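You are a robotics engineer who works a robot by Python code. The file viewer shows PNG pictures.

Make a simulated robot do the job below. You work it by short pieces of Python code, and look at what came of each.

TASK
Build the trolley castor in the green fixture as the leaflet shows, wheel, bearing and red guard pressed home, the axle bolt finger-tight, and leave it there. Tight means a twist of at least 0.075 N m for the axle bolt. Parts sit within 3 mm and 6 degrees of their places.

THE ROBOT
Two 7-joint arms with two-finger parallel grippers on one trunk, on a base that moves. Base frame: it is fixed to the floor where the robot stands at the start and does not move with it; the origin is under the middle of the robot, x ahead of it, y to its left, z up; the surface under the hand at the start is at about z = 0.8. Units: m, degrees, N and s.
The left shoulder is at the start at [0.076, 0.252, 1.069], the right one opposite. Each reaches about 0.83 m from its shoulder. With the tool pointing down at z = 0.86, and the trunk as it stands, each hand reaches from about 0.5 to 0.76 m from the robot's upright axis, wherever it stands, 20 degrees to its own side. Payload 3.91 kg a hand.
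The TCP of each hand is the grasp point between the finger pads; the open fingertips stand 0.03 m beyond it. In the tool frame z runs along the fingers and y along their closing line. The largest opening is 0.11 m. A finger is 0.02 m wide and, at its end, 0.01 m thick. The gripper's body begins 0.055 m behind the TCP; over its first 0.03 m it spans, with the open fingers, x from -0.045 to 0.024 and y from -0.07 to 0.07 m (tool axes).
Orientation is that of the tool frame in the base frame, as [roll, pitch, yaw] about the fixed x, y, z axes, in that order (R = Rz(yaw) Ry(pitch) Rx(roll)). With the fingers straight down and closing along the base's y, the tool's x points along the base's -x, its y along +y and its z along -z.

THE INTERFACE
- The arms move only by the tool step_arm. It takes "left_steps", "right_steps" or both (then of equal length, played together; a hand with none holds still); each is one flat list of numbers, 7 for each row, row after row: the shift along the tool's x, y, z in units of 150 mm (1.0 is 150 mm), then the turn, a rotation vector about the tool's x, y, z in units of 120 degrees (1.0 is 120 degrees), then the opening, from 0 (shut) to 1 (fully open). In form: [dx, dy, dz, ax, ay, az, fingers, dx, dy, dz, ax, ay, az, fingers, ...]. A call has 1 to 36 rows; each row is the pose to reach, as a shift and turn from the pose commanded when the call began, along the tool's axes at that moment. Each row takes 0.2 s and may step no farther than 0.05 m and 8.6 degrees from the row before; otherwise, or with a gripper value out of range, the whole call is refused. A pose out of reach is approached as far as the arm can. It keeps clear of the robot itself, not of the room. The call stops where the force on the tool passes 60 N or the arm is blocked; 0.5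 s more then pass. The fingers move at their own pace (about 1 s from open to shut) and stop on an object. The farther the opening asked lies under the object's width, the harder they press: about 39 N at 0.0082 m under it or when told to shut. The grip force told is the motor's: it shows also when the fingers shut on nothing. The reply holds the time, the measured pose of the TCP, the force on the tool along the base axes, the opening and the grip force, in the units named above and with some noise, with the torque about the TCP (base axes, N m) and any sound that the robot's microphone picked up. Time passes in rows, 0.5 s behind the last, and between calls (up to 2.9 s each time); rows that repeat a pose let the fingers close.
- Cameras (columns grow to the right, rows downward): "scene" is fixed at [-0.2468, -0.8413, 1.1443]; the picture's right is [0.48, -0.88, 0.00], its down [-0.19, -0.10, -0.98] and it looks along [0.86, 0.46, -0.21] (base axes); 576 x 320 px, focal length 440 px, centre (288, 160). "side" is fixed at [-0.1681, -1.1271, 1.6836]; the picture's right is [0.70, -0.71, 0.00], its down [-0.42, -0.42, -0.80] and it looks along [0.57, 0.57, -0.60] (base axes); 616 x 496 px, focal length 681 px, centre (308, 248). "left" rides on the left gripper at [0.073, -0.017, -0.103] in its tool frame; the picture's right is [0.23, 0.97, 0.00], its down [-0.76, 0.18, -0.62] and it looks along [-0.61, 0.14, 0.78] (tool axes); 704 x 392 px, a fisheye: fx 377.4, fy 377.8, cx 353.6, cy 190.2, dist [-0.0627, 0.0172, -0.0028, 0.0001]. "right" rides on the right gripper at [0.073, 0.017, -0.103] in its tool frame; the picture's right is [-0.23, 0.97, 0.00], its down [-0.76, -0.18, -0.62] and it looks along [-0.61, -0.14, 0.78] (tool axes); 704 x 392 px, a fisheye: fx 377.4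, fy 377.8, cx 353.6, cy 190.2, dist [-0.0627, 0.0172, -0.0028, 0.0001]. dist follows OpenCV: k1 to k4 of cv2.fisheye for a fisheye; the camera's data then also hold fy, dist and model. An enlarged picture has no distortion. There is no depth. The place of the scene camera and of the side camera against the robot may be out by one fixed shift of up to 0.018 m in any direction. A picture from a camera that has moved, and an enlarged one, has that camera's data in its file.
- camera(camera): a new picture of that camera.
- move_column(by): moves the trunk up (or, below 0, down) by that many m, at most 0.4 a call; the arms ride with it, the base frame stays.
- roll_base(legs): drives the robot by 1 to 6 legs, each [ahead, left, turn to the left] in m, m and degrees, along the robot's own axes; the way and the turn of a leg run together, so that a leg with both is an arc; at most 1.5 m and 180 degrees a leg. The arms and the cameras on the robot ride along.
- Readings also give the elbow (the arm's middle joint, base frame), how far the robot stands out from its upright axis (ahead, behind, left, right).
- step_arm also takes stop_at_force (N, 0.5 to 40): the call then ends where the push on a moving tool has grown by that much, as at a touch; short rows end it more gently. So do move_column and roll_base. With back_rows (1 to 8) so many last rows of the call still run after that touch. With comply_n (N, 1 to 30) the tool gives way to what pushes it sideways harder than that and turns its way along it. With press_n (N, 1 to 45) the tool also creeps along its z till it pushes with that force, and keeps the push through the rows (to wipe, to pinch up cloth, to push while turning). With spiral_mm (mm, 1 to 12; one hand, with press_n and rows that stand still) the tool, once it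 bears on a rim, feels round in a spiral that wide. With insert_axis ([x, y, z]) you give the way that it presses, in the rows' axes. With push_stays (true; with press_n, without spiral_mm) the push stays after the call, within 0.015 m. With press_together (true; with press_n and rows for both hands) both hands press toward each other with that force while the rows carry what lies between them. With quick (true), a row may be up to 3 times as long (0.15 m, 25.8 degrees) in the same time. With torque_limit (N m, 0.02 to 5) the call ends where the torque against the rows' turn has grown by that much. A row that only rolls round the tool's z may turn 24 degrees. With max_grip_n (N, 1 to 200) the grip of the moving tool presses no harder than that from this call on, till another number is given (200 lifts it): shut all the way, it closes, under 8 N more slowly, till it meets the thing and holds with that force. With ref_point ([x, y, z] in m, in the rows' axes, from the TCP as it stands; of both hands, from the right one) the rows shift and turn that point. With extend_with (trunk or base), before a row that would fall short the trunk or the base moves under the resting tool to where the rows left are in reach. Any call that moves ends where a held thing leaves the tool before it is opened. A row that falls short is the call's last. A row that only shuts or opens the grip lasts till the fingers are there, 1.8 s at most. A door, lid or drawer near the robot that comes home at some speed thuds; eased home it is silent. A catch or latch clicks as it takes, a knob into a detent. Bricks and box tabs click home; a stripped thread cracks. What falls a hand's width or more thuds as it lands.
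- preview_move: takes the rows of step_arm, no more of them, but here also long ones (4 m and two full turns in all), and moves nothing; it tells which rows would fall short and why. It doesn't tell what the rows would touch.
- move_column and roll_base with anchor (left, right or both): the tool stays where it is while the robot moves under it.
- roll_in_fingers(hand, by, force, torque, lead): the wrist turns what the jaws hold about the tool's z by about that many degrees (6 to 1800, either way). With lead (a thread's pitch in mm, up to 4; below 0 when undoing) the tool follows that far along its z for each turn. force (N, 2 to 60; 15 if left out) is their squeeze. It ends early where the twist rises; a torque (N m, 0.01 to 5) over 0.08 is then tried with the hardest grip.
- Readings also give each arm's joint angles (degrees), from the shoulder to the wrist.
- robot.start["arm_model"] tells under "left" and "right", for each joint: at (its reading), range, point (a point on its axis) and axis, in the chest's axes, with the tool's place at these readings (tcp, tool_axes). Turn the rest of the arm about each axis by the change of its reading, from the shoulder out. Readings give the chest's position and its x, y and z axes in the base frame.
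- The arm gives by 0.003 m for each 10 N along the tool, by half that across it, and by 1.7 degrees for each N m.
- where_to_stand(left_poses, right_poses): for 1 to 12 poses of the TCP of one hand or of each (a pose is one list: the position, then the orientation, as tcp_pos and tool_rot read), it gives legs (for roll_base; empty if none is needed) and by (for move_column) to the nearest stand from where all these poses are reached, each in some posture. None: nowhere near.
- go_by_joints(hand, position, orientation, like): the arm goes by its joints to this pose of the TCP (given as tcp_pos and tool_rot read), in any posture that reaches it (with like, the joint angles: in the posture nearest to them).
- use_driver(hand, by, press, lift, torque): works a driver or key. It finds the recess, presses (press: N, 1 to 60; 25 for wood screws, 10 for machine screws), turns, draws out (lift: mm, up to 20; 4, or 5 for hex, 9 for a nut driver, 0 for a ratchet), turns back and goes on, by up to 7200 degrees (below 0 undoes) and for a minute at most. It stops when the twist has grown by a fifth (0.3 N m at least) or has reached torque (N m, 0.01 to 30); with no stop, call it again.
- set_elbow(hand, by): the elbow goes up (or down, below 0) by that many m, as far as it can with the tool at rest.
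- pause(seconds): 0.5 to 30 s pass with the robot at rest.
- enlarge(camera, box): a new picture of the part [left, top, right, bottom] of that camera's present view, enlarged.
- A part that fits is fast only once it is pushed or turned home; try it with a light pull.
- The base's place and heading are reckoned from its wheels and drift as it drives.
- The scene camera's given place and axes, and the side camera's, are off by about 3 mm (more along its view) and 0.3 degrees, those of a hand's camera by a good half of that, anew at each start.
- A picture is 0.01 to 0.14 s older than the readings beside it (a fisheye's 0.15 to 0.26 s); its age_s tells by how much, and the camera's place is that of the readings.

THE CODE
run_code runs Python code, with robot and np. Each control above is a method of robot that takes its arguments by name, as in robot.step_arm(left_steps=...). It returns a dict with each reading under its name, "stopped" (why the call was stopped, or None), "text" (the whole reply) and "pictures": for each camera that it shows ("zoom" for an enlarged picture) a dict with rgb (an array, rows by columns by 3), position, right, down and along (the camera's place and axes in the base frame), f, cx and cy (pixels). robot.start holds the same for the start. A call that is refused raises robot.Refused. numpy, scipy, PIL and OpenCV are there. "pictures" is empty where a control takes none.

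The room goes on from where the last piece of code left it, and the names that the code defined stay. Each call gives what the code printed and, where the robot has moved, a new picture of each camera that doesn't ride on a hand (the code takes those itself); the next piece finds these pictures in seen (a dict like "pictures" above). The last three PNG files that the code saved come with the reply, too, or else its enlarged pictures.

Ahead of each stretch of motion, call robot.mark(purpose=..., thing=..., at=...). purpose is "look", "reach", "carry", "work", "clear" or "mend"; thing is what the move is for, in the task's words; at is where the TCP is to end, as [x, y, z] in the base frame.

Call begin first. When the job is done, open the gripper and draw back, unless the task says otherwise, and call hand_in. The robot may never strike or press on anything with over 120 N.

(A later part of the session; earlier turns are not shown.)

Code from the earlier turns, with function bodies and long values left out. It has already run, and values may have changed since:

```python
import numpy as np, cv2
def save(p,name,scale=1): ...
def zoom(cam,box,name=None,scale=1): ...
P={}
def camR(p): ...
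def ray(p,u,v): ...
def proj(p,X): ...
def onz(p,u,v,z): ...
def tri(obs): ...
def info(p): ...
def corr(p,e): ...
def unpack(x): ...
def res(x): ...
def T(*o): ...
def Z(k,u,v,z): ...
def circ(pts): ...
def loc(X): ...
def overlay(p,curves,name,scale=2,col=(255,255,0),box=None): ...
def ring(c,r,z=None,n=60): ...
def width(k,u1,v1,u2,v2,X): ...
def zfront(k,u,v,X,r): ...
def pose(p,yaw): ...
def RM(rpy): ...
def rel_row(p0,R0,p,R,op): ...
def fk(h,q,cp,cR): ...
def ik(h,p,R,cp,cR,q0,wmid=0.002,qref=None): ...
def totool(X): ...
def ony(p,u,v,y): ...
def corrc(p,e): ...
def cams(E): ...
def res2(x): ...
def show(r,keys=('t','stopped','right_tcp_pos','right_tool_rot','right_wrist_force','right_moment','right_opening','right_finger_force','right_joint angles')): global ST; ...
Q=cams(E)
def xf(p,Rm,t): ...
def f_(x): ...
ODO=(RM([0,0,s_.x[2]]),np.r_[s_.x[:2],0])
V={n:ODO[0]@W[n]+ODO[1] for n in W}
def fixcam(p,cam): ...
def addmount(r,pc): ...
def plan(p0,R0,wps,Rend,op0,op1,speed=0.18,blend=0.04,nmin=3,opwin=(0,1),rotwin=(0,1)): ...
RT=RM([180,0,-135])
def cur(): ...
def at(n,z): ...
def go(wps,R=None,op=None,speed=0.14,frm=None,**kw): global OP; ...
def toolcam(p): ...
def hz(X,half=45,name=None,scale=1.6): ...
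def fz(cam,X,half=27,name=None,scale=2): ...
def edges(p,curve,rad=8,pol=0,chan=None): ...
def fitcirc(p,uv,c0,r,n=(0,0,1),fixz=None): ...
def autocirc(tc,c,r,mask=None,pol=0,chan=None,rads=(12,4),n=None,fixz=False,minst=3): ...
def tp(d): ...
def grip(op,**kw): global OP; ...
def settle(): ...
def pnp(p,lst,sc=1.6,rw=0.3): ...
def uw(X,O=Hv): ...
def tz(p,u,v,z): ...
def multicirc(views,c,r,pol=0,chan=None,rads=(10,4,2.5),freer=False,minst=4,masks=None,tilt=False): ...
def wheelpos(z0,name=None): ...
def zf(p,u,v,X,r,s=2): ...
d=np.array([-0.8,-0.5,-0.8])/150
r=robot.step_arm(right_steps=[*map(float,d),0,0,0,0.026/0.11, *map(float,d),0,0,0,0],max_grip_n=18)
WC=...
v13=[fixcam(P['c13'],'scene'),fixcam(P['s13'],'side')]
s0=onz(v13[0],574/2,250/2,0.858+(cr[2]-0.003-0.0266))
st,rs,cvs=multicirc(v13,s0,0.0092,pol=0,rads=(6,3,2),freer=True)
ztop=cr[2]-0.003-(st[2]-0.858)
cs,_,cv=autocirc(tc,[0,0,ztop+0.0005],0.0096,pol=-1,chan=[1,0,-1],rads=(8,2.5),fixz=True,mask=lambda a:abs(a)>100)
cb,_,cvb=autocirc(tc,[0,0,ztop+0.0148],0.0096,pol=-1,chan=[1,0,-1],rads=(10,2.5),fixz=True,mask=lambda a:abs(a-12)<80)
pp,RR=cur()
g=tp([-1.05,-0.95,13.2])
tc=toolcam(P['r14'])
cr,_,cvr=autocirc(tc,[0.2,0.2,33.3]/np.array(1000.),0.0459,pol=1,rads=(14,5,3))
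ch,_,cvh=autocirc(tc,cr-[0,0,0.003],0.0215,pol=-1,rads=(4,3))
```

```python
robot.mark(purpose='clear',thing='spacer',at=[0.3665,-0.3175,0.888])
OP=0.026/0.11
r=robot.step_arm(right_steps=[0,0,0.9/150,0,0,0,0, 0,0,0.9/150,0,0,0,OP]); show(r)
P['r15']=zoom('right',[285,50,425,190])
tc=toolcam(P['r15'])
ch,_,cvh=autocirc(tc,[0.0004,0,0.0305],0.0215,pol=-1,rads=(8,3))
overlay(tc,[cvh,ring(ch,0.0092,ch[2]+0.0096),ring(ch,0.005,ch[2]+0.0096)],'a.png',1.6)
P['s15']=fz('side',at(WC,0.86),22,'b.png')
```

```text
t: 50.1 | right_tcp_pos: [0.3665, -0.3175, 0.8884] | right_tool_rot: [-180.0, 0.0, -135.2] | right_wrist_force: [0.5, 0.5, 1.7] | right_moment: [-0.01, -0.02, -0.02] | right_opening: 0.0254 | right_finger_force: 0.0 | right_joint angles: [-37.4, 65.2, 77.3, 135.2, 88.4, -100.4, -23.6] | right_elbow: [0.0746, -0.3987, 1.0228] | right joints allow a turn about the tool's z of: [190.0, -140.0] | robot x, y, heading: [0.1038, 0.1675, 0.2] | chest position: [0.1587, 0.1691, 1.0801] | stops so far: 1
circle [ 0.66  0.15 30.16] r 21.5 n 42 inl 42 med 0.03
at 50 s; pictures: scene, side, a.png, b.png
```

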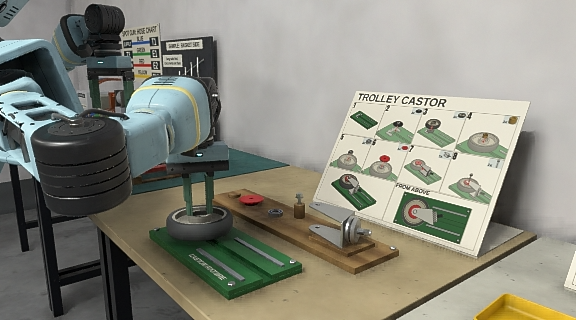

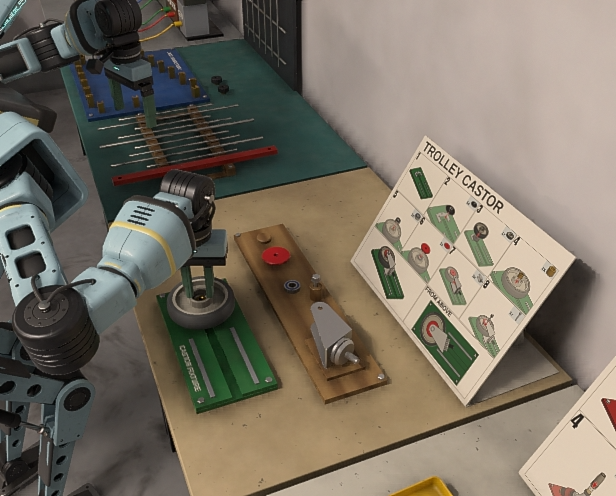

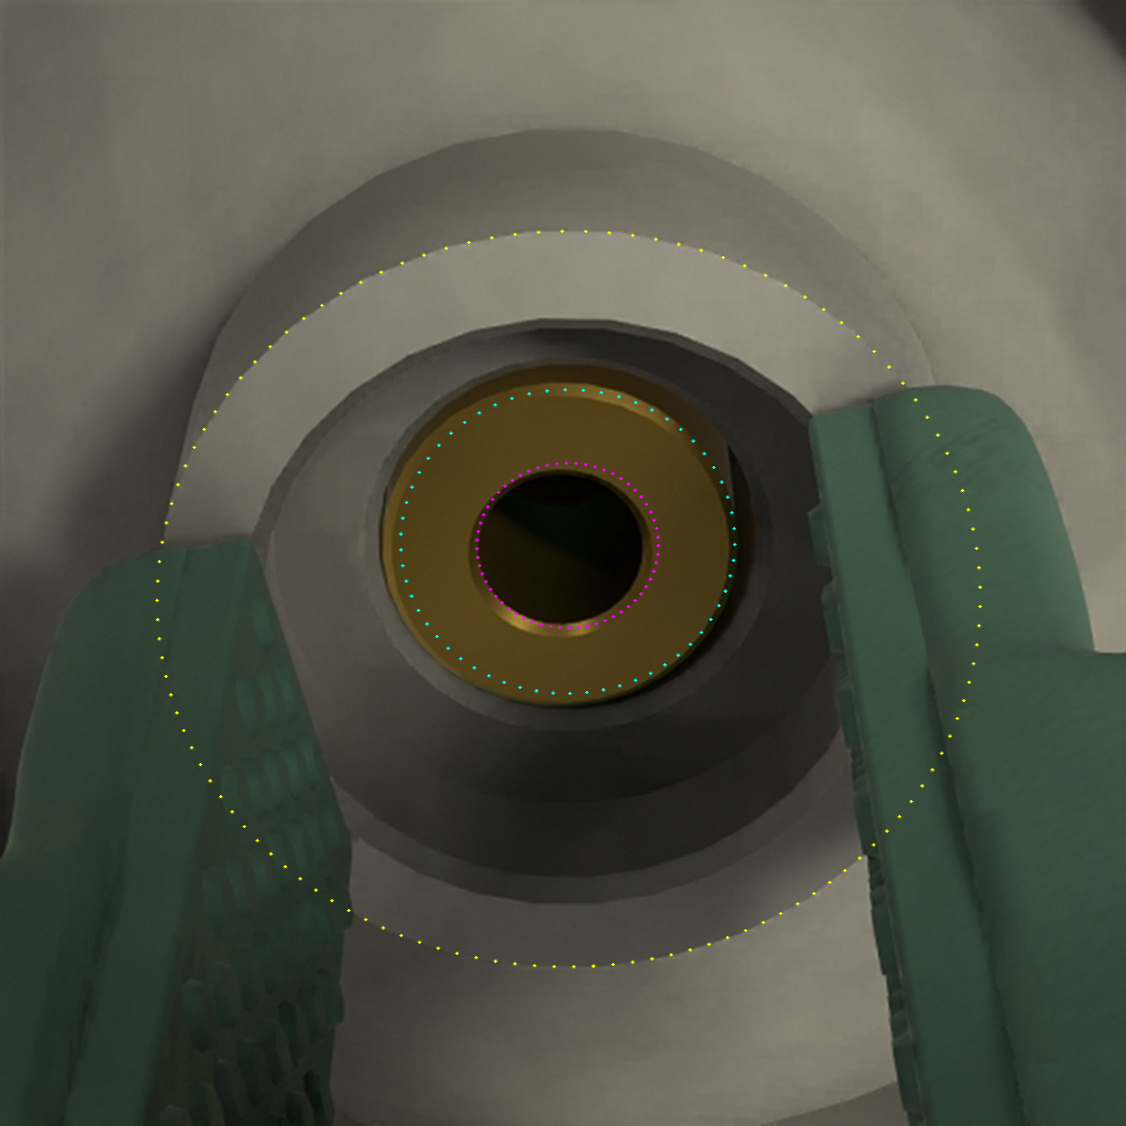

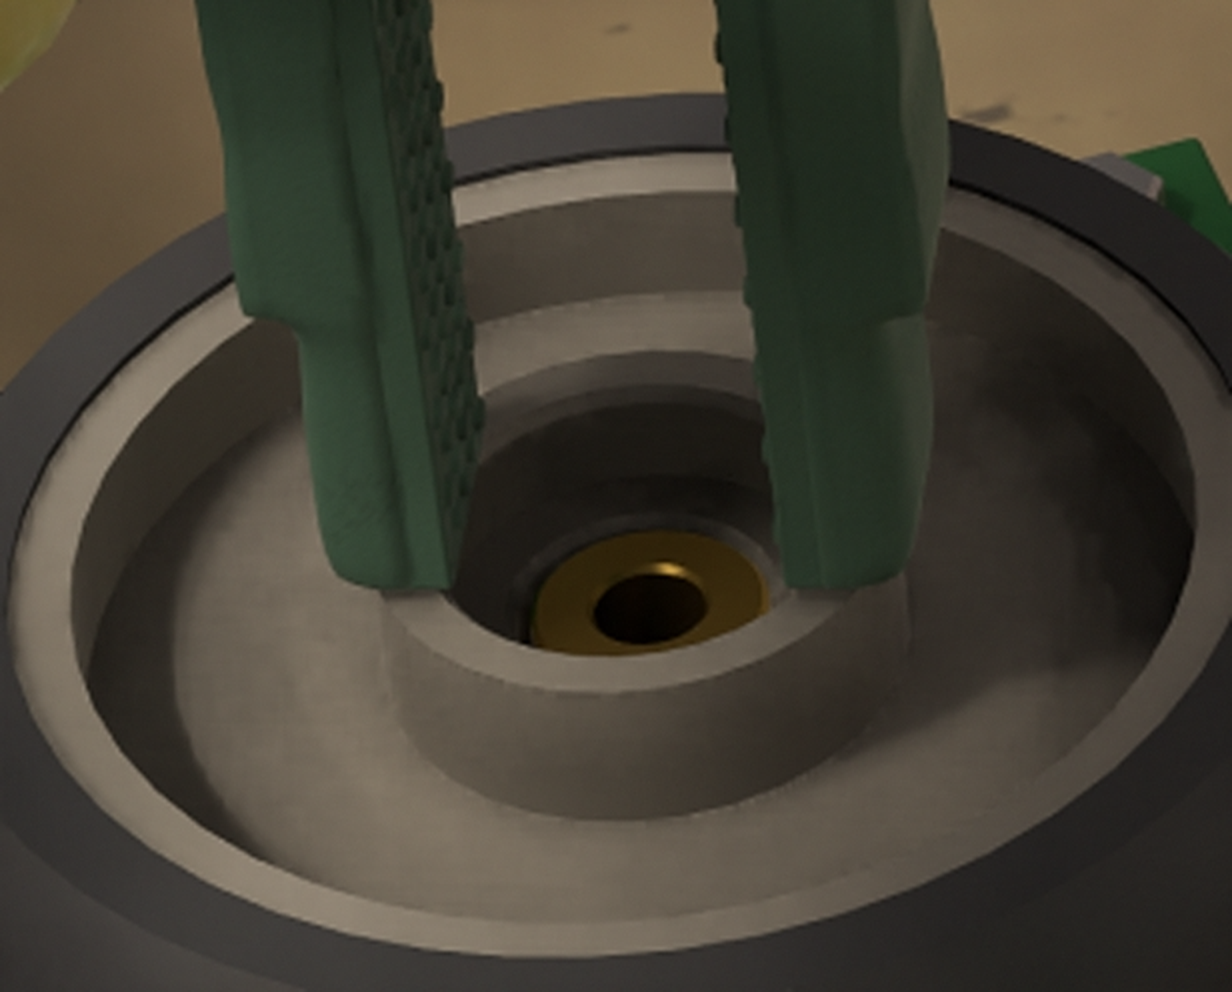

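```python
OFF=np.array([-0.0037,-0.005,0])
pp,RR=cur()
robot.mark(purpose='reach',thing='bearing',at=[float(x) for x in at('bearing',0.848)+OFF])
go([at(pp,0.915),at('bearing',0.915)+OFF,at('bearing',0.858)+OFF],RT,0.041,speed=0.12,blend=0.03,opwin=(0.25,0.7))
settle()
P['r16']=zoom('right',[265,30,445,210])
tc=toolcam(P['r16'])
cb,_,cv=autocirc(tc,[0,0,0.037],0.0136,pol=-1,chan=[-1,0,1],rads=(30,10,3))
cb2,_,cv2_=autocirc(tc,cb,0.0093,pol=1,chan=[-1,0,1],rads=(10,3),fixz=True)
cb3,_,cv3=autocirc(tc,cb,0.0159,pol=-1,rads=(6,3),fixz=True)
overlay(tc,[cv,cv2_,cv3],'a.png',1.6)
P['c16']=fz('scene',at('bearing',0.828),20,'b.png')
for k in ('r_small',):
    multicirc([xf(Q['r_small'],*ODO),fixcam(P['c_parts'],'scene'),fixcam(P['s_parts'],'side')],V['bearing'],0.0136,pol=-1,chan=[-1,0,1],rads=(3,2),freer=True)
```

```text
t: 52.8 | right_tcp_pos: [0.5372, -0.3836, 0.8575] | right_tool_rot: [-179.8, -0.2, -134.8] | right_wrist_force: [0.6, 0.3, 0.7] | right_moment: [0.0, -0.03, 0.03] | right_opening: 0.0417 | right_finger_force: 0.0 | right_joint angles: [-39.2, 94.3, 66.0, 97.4, 90.5, -84.9, -33.8] | right_elbow: [0.2311, -0.4131, 1.0746] | right joints allow a turn about the tool's z of: [200.0, -130.0] | robot x, y, heading: [0.1038, 0.1675, 0.2] | chest position: [0.1587, 0.169, 1.0801] | stops so far: 1
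t: 53.3 | right_tcp_pos: [0.5374, -0.3836, 0.857] | right_tool_rot: [-179.9, -0.2, -134.8] | right_wrist_force: [-0.3, 1.0, 0.2] | right_mean force: [-0.24, -0.09, -0.29] | right_moment: [-0.04, 0.0, -0.01] | right_opening: 0.0417 | right_finger_force: 0.1 | right_joint angles: [-39.2, 94.4, 65.9, 97.3, 90.6, -84.7, -33.9] | right_elbow: [0.2326, -0.4146, 1.0733] | robot x, y, heading: [0.1038, 0.1675, 0.2] | chest position: [0.1587, 0.169, 1.0801] | stops so far: 1
circle [ 2.31  0.26 34.96] r 13.6 n 120 inl 120 med 0.028
circle [ 2.26  0.25 34.96] r 9.86 n 120 inl 120 med 0.03
circle [ 2.19  0.23 34.96] r 15.96 n 120 inl 120 med 0.027
mc [ 0.54   -0.3793  0.8212] r 13.6 tilt [0. 0.] n [120, 120, 120] inl 329 med 0.25
at 53 s; pictures: scene, side, a.png, b.png
```

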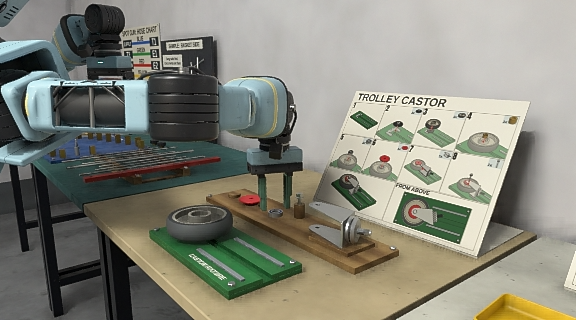

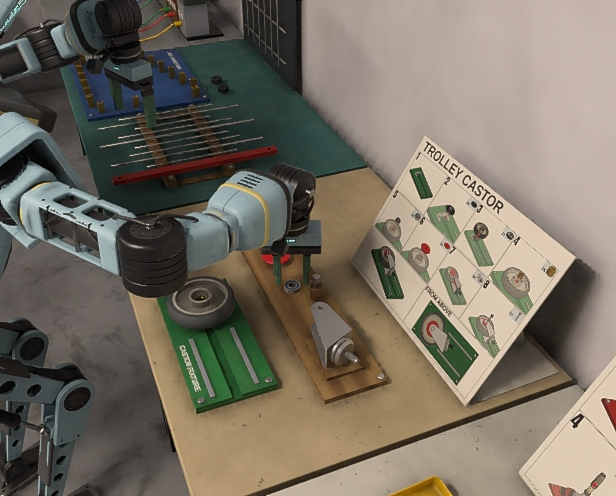

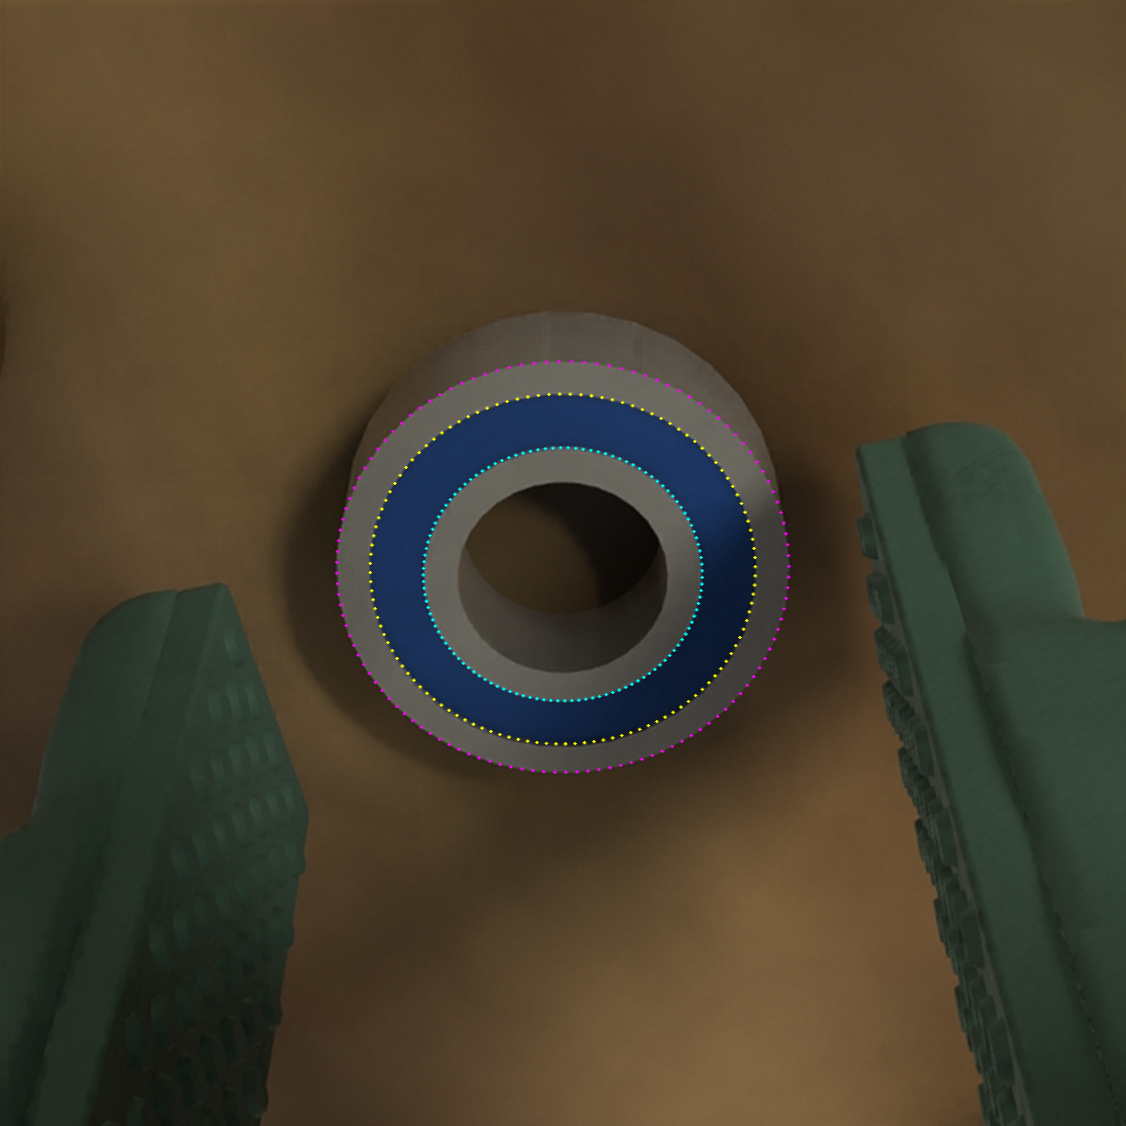

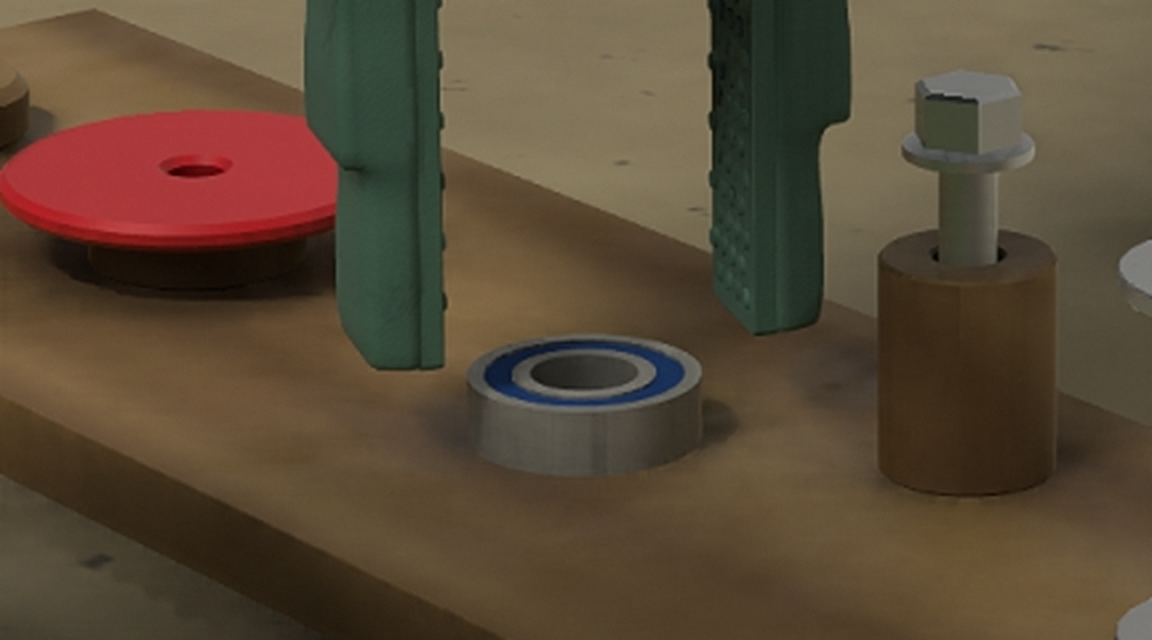

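```python
go([tp([2.2,0.2,9.0])],op=0.038,speed=0.02)
r=grip(0,max_grip_n=22)
if 0.029<r['right_opening']<0.033:
    OFF=np.array([-0.0035,-0.006,0])
    robot.mark(purpose='carry',thing='bearing',at=[float(x) for x in at(WC,0.888)+OFF])
    pp,RR=cur()
    go([at(pp,0.922),at(WC,0.922)+OFF,at(WC,0.8975)+OFF],RT,speed=0.12,blend=0.025)
    settle()
    P['c17']=fz('scene',at(WC,0.865),20,'b.png')
    P['s17']=fz('side',at(WC,0.865),26)
    P['r17']=zoom('right',[255,20,455,220])
    tc=toolcam(P['r17'])
    cr,_,cvr=autocirc(tc,[0,0,0.0425],0.0459,pol=1,rads=(20,5,3))
    cb,_,cv=autocirc(tc,[0,0,0.026],0.0136,pol=-1,chan=[-1,0,1],rads=(14,5,3))
    overlay(tc,[cvr,cv],'a.png',1.6)
    v17=[fixcam(P['c17'],'scene'),fixcam(P['s17'],'side')]
    pp,RR=cur()
    rc,_,_=multicirc(v17,WC-[0,0,0.003],0.0459,pol=1,rads=(5,3),tilt=True)
    bt,_,_=multicirc(v17,rc+RR@(cb-cr),0.0136,pol=-1,chan=[-1,0,1],rads=(6,3,2),tilt=True)
    print('needed by hand cam',(cr-cb)*1000,'by fixed',RR.T@(rc-bt)*1000)
```

```text
t: 54.1 | right_tcp_pos: [0.5359, -0.3853, 0.8483] | right_tool_rot: [-179.9, -0.2, -134.8] | right_wrist_force: [0.5, -0.2, 0.5] | right_moment: [0.0, -0.02, 0.0] | right_opening: 0.0386 | right_finger_force: 0.1 | right_joint angles: [-39.8, 94.1, 65.1, 97.3, 90.3, -83.4, -34.0] | right_elbow: [0.2318, -0.4143, 1.0717] | right joints allow a turn about the tool's z of: [200.0, -130.0] | robot x, y, heading: [0.1038, 0.1675, 0.2] | chest position: [0.1587, 0.169, 1.0801] | stops so far: 1
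t: 55.0 | right_tcp_pos: [0.5359, -0.3853, 0.8483] | right_tool_rot: [179.9, -0.1, -134.8] | right_wrist_force: [0.1, -0.6, -0.4] | right_mean force: [-0.21, -0.41, 0.12] | right_moment: [-0.03, -0.04, 0.05] | right_opening: 0.031 | right_finger_force: 18.7 | right_joint angles: [-39.8, 94.2, 65.1, 97.0, 90.7, -83.5, -34.3] | right_elbow: [0.2289, -0.4159, 1.0736] | right joints allow a turn about the tool's z of: [200.0, -130.0] | robot x, y, heading: [0.1038, 0.1675, 0.2] | chest position: [0.1588, 0.169, 1.0801] | stops so far: 1
t: 57.9 | right_tcp_pos: [0.3648, -0.3178, 0.8958] | right_tool_rot: [-179.9, 0.2, -134.7] | right_wrist_force: [0.3, -0.7, -0.6] | right_moment: [0.03, -0.01, 0.03] | right_opening: 0.031 | right_finger_force: 18.4 | right_joint angles: [-36.1, 65.1, 78.3, 135.2, 89.5, -102.3, -24.1] | right_elbow: [0.0734, -0.4004, 1.0211] | right joints allow a turn about the tool's z of: [190.0, -140.0] | robot x, y, heading: [0.1038, 0.1675, 0.2] | chest position: [0.1588, 0.169, 1.0796] | stops so far: 1
t: 58.4 | right_tcp_pos: [0.3648, -0.3178, 0.8958] | right_tool_rot: [-179.9, 0.2, -134.8] | right_wrist_force: [-0.1, -0.4, -0.8] | right_mean force: [-0.04, -0.01, -0.75] | right_moment: [0.0, -0.03, 0.02] | right_opening: 0.031 | right_finger_force: 18.5 | right_joint angles: [-36.1, 65.1, 78.3, 135.2, 89.5, -102.3, -24.0] | right_elbow: [0.0734, -0.4004, 1.0211] | robot x, y, heading: [0.1038, 0.1675, 0.2] | chest position: [0.1588, 0.169, 1.0796] | stops so far: 1
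circle [-0.91 -0.41 40.59] r 45.9 n 85 inl 85 med 0.052
circle [ 0.22  0.19 26.02] r 13.6 n 120 inl 120 med 0.031
mc [ 0.3706 -0.3111  0.8549] r 45.9 tilt [-0.08 -0.03] n [97, 92] inl 184 med 0.23
mc [ 0.3697 -0.3113  0.8691] r 13.6 tilt [0.23 0.18] n [120, 120] inl 240 med 0.23
needed by hand cam [-1.1293 -0.604  14.566 ] by fixed [-0.7303 -0.4625 14.2112]
at 58 s; pictures: scene, side, b.png, a.png
```

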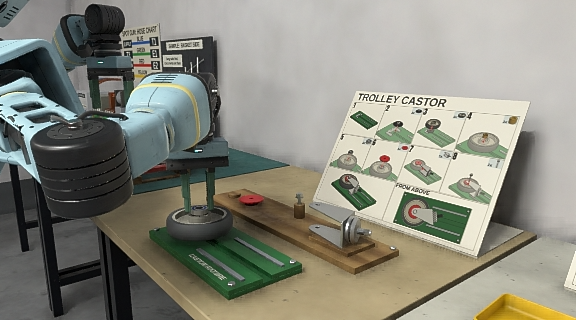

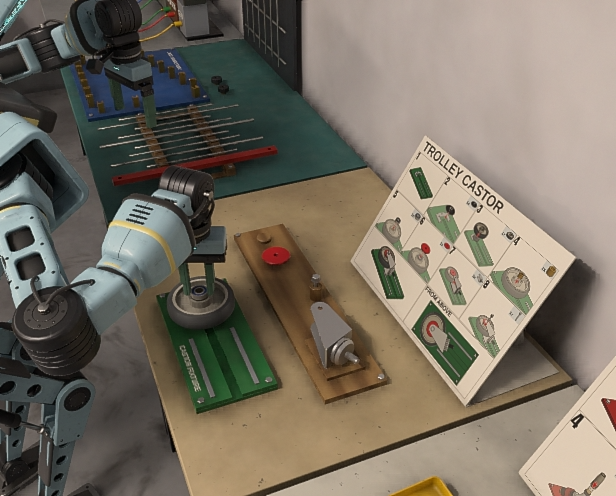

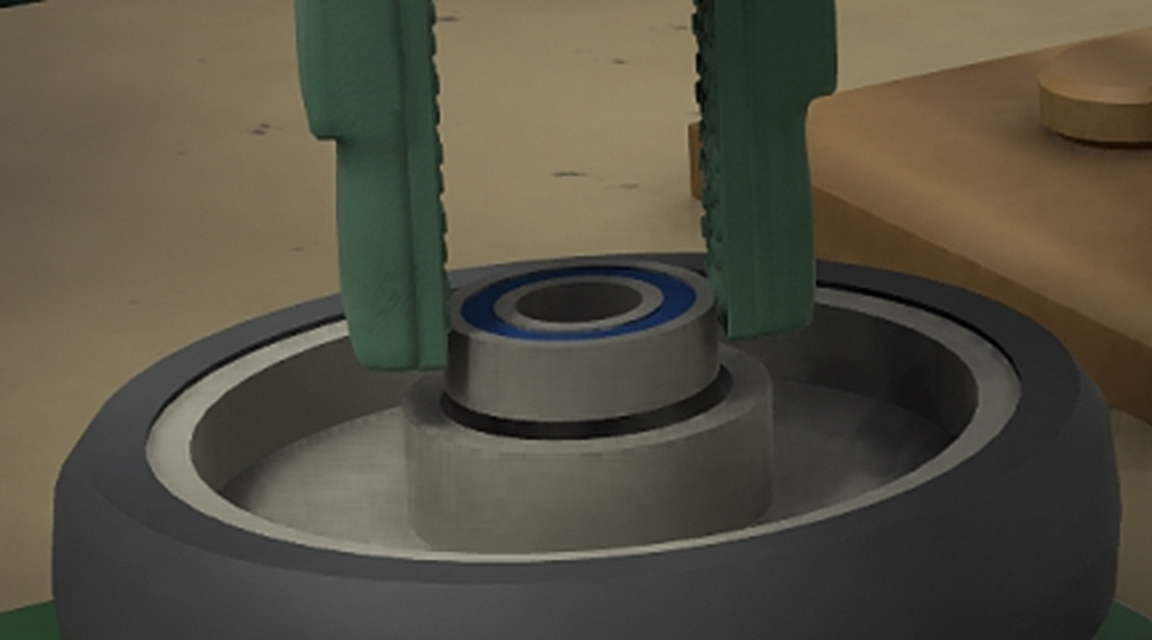

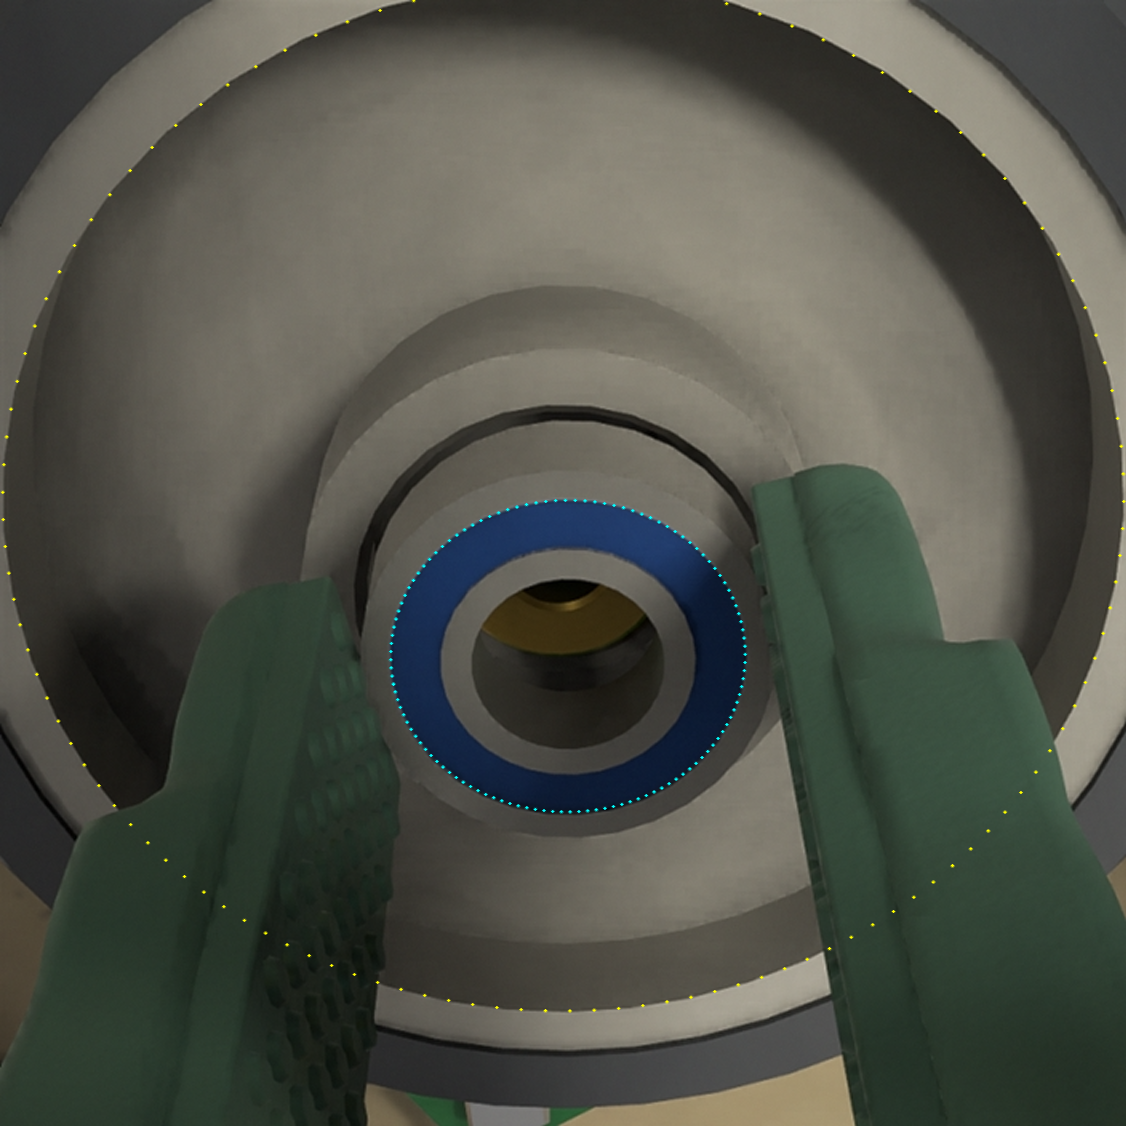

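```python
g=tp([-0.95,-0.55,7.2])
go([g+[0,0,0.006],g],speed=0.007,blend=0.0008,stop_at_force=6)
def bearingpos(z0,name=None,c0=None):
    vs=[fixcam(fz('scene',at(WC,0.86),20),'scene'),fixcam(fz('side',at(WC,0.86),26),'side')]
    rc,_,cv0=multicirc(vs,WC-[0,0,0.003],0.0459,pol=1,rads=(5,3),tilt=True)
    bt,_,cv=multicirc(vs,at(rc,z0),0.0136,pol=-1,chan=[-1,0,1],rads=(8,3,2),tilt=True)
    print('bearing top over hub top (mm)',round((bt[2]-rc[2]-0.003)*1000,2),'lateral',((bt-rc)[:2]*1000).round(2))
    if name: overlay(vs[0],[cv0,cv],name); overlay(vs[1],[cv0,cv],'s'+name)
bearingpos(0.862,'b.png')
```

```text
t: 59.7 | right_tcp_pos: [0.3664, -0.3163, 0.8902] | right_tool_rot: [-179.9, 0.1, -134.8] | right_wrist_force: [-1.7, -0.2, 2.3] | right_moment: [-0.02, 0.01, -0.03] | right_opening: 0.031 | right_finger_force: 19.1 | right_joint angles: [-36.4, 65.2, 77.3, 135.2, 88.7, -101.4, -24.0] | right_elbow: [0.0734, -0.4004, 1.0211] | right joints allow a turn about the tool's z of: [190.0, -140.0] | robot x, y, heading: [0.1038, 0.1675, 0.2] | chest position: [0.1586, 0.169, 1.0796] | stops so far: 1
mc [ 0.3707 -0.3111  0.8549] r 45.9 tilt [-0.01 -0.01] n [108, 89] inl 191 med 0.23
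mc [ 0.3706 -0.311   0.8639] r 13.6 tilt [-3.59 -3.08] n [120, 120] inl 240 med 0.17
bearing top over hub top (mm) 5.93 lateral [-0.03  0.08]
at 60 s; pictures: scene, side, b.png, sb.png
```

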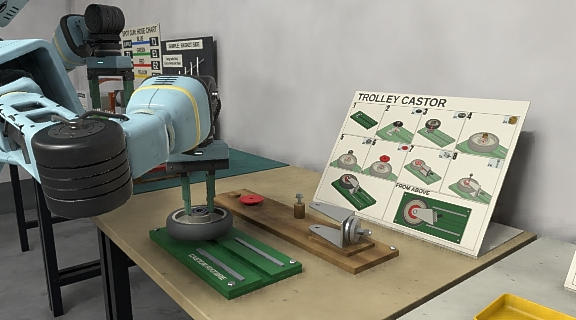

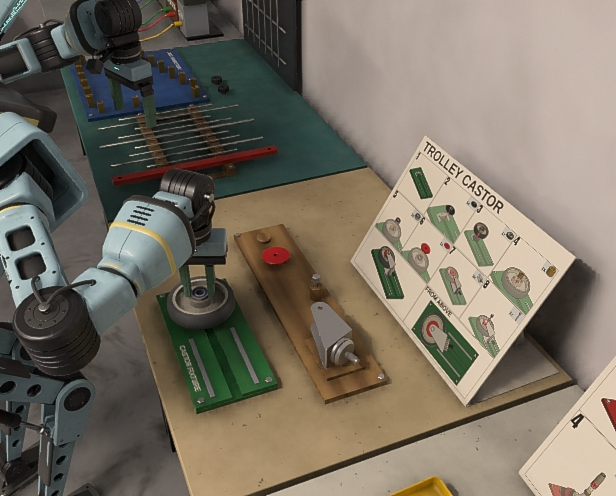

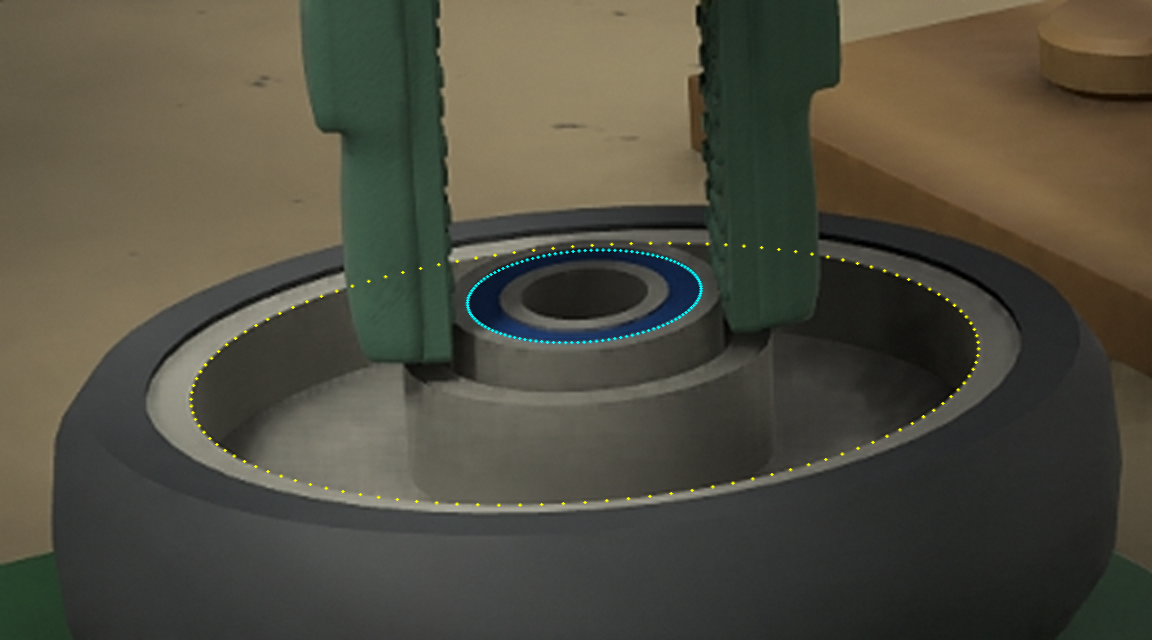

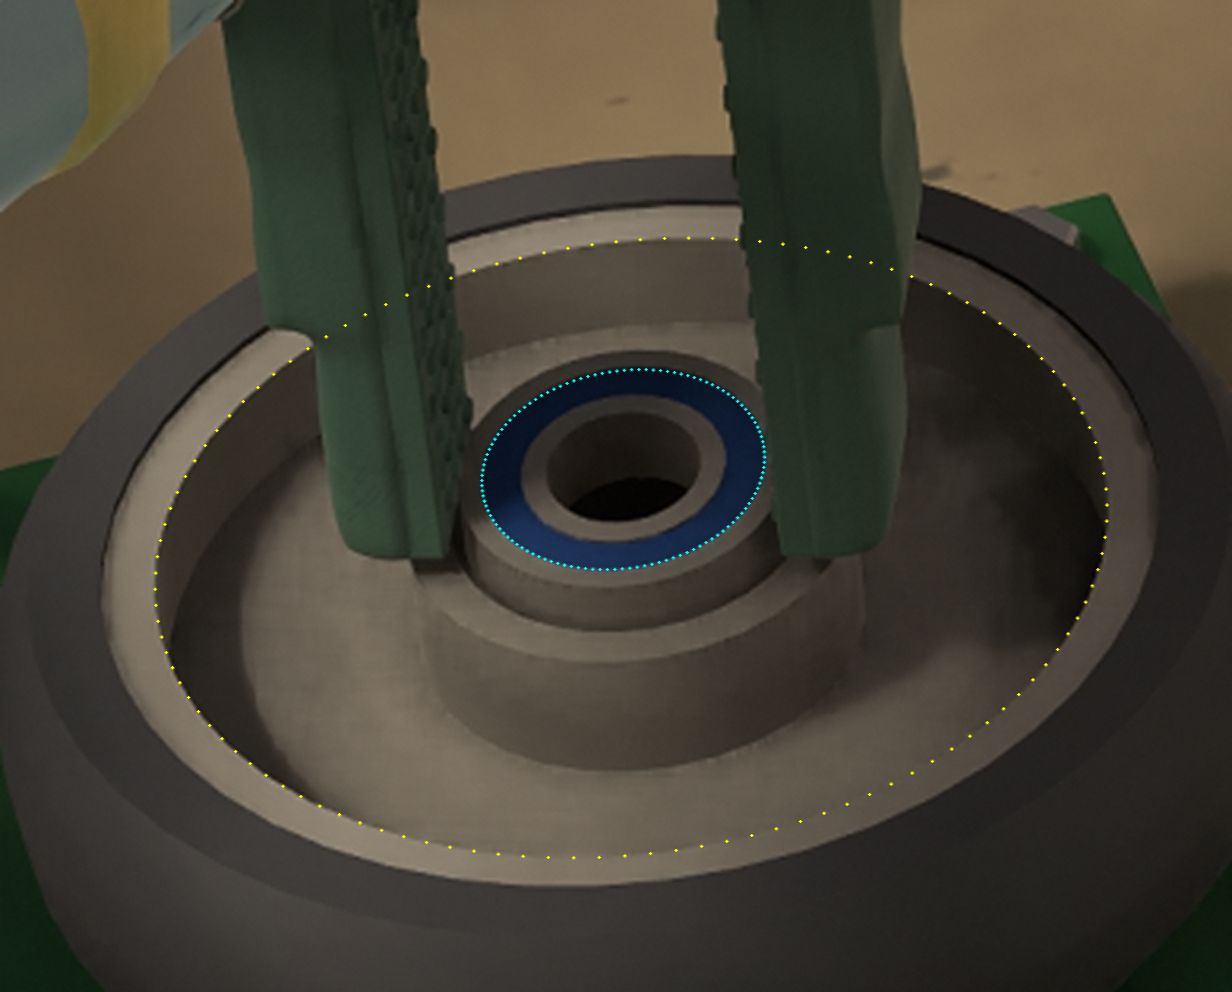

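```python
r=robot.step_arm(right_steps=[0.4/150,0,0,0,0,0,0, 0.7/150,0,0.2/150,0,0,0,0]); show(r)
bearingpos(0.8625,'b.png')
```

```text
t: 60.2 | right_tcp_pos: [0.3664, -0.3163, 0.89] | right_tool_rot: [-179.9, 0.1, -134.8] | right_wrist_force: [-1.6, -0.2, 1.5] | right_moment: [-0.03, -0.02, -0.01] | right_opening: 0.031 | right_finger_force: 18.9 | right_joint angles: [-36.4, 65.2, 77.2, 135.2, 88.7, -101.4, -23.9] | right_elbow: [0.0734, -0.4004, 1.0211] | right joints allow a turn about the tool's z of: [190.0, -140.0] | robot x, y, heading: [0.1038, 0.1675, 0.2] | chest position: [0.1587, 0.169, 1.0796] | stops so far: 1
mc [ 0.3707 -0.311   0.8549] r 45.9 tilt [0. 0.] n [108, 89] inl 191 med 0.22
mc [ 0.3706 -0.311   0.8637] r 13.6 tilt [-4.   -3.47] n [120, 120] inl 240 med 0.23
bearing top over hub top (mm) 5.75 lateral [-0.06  0.06]
at 60 s; pictures: scene, side, b.png, sb.png
```

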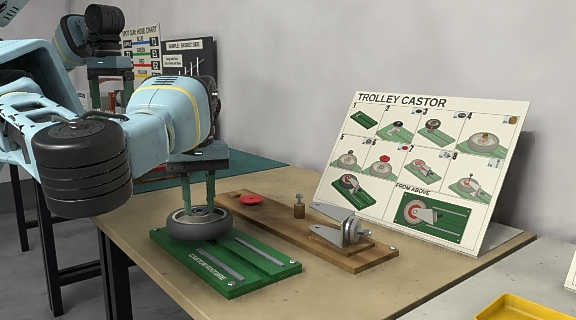

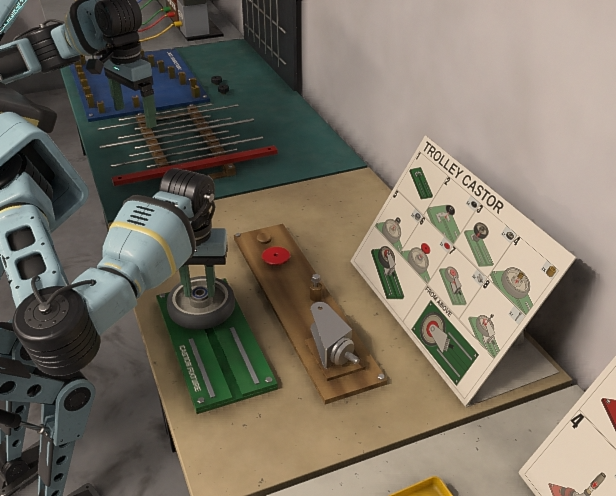

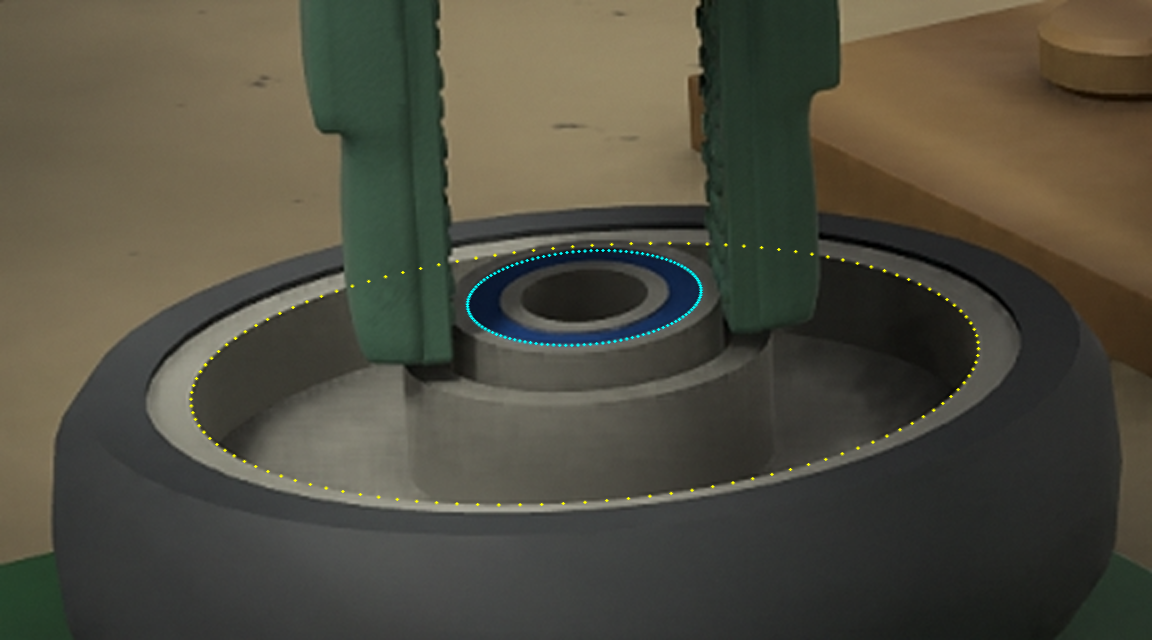

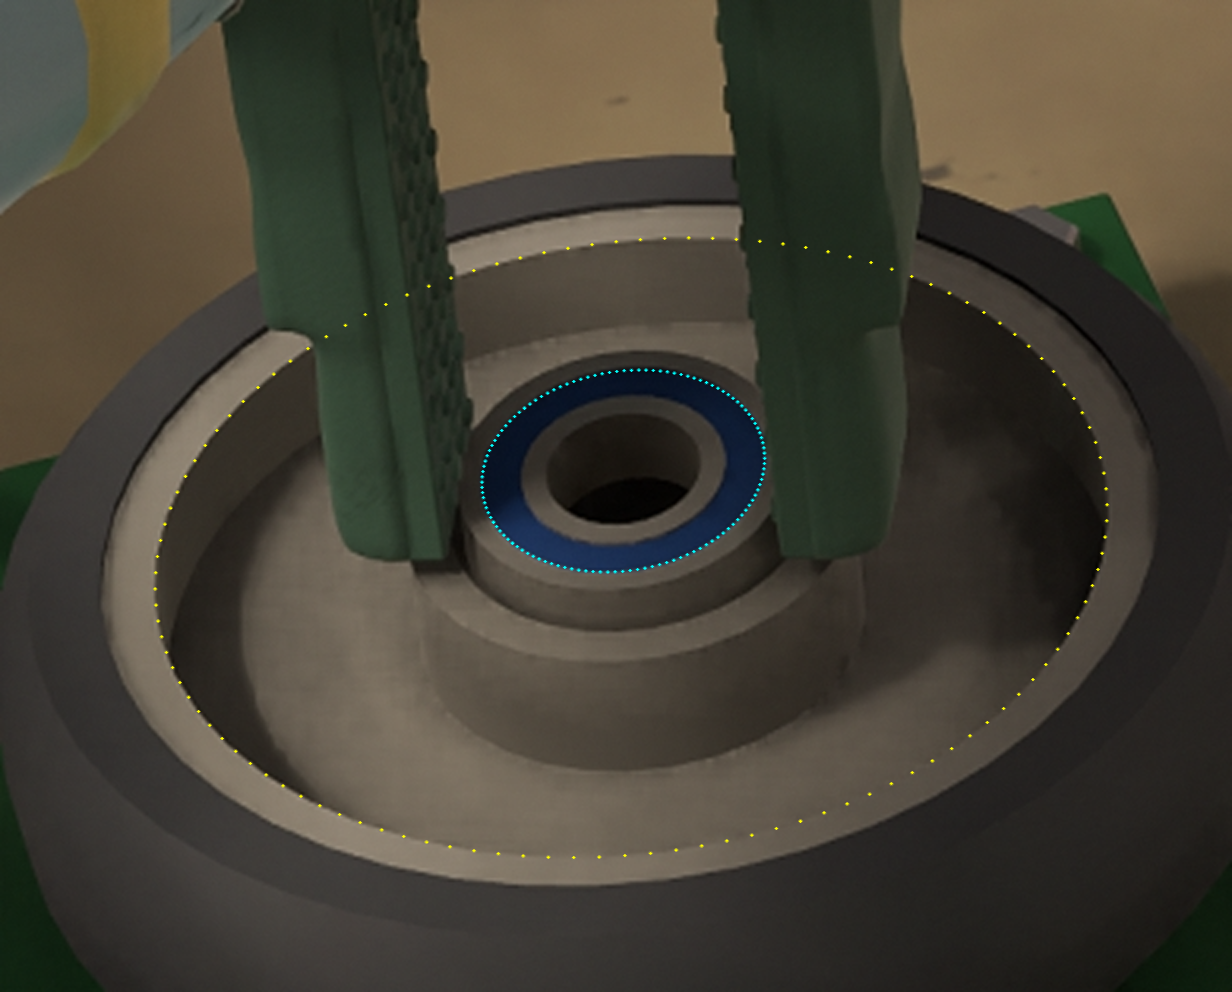

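```python
settle()
P['r18']=zoom('right',[255,20,455,220])
tc=toolcam(P['r18'])
cr,_,cvr=autocirc(tc,[0,0,0.035],0.0459,pol=1,rads=(20,5,3))
overlay(tc,[cvr],'a.png',1.6)
bearingpos(0.8635)
```

```text
t: 60.7 | right_tcp_pos: [0.3664, -0.3162, 0.89] | right_tool_rot: [-179.9, 0.1, -134.8] | right_wrist_force: [-0.5, -1.5, 1.4] | right_mean force: [-0.97, -0.76, 1.38] | right_moment: [-0.03, 0.03, 0.04] | right_opening: 0.031 | right_finger_force: 18.4 | right_joint angles: [-36.4, 65.2, 77.2, 135.2, 88.7, -101.3, -24.0] | right_elbow: [0.0734, -0.4004, 1.0211] | robot x, y, heading: [0.1038, 0.1675, 0.2] | chest position: [0.1587, 0.169, 1.0796] | stops so far: 1
circle [ 0.09 -0.12 35.2 ] r 45.9 n 67 inl 67 med 0.028
mc [ 0.3708 -0.311   0.8549] r 45.9 tilt [-0.    0.01] n [108, 89] inl 191 med 0.05
mc [ 0.3707 -0.311   0.8637] r 13.6 tilt [-4.08 -3.53] n [120, 120] inl 240 med 0.24
bearing top over hub top (mm) 5.71 lateral [-0.08  0.05]
at 61 s; pictures: scene, side, a.png
```

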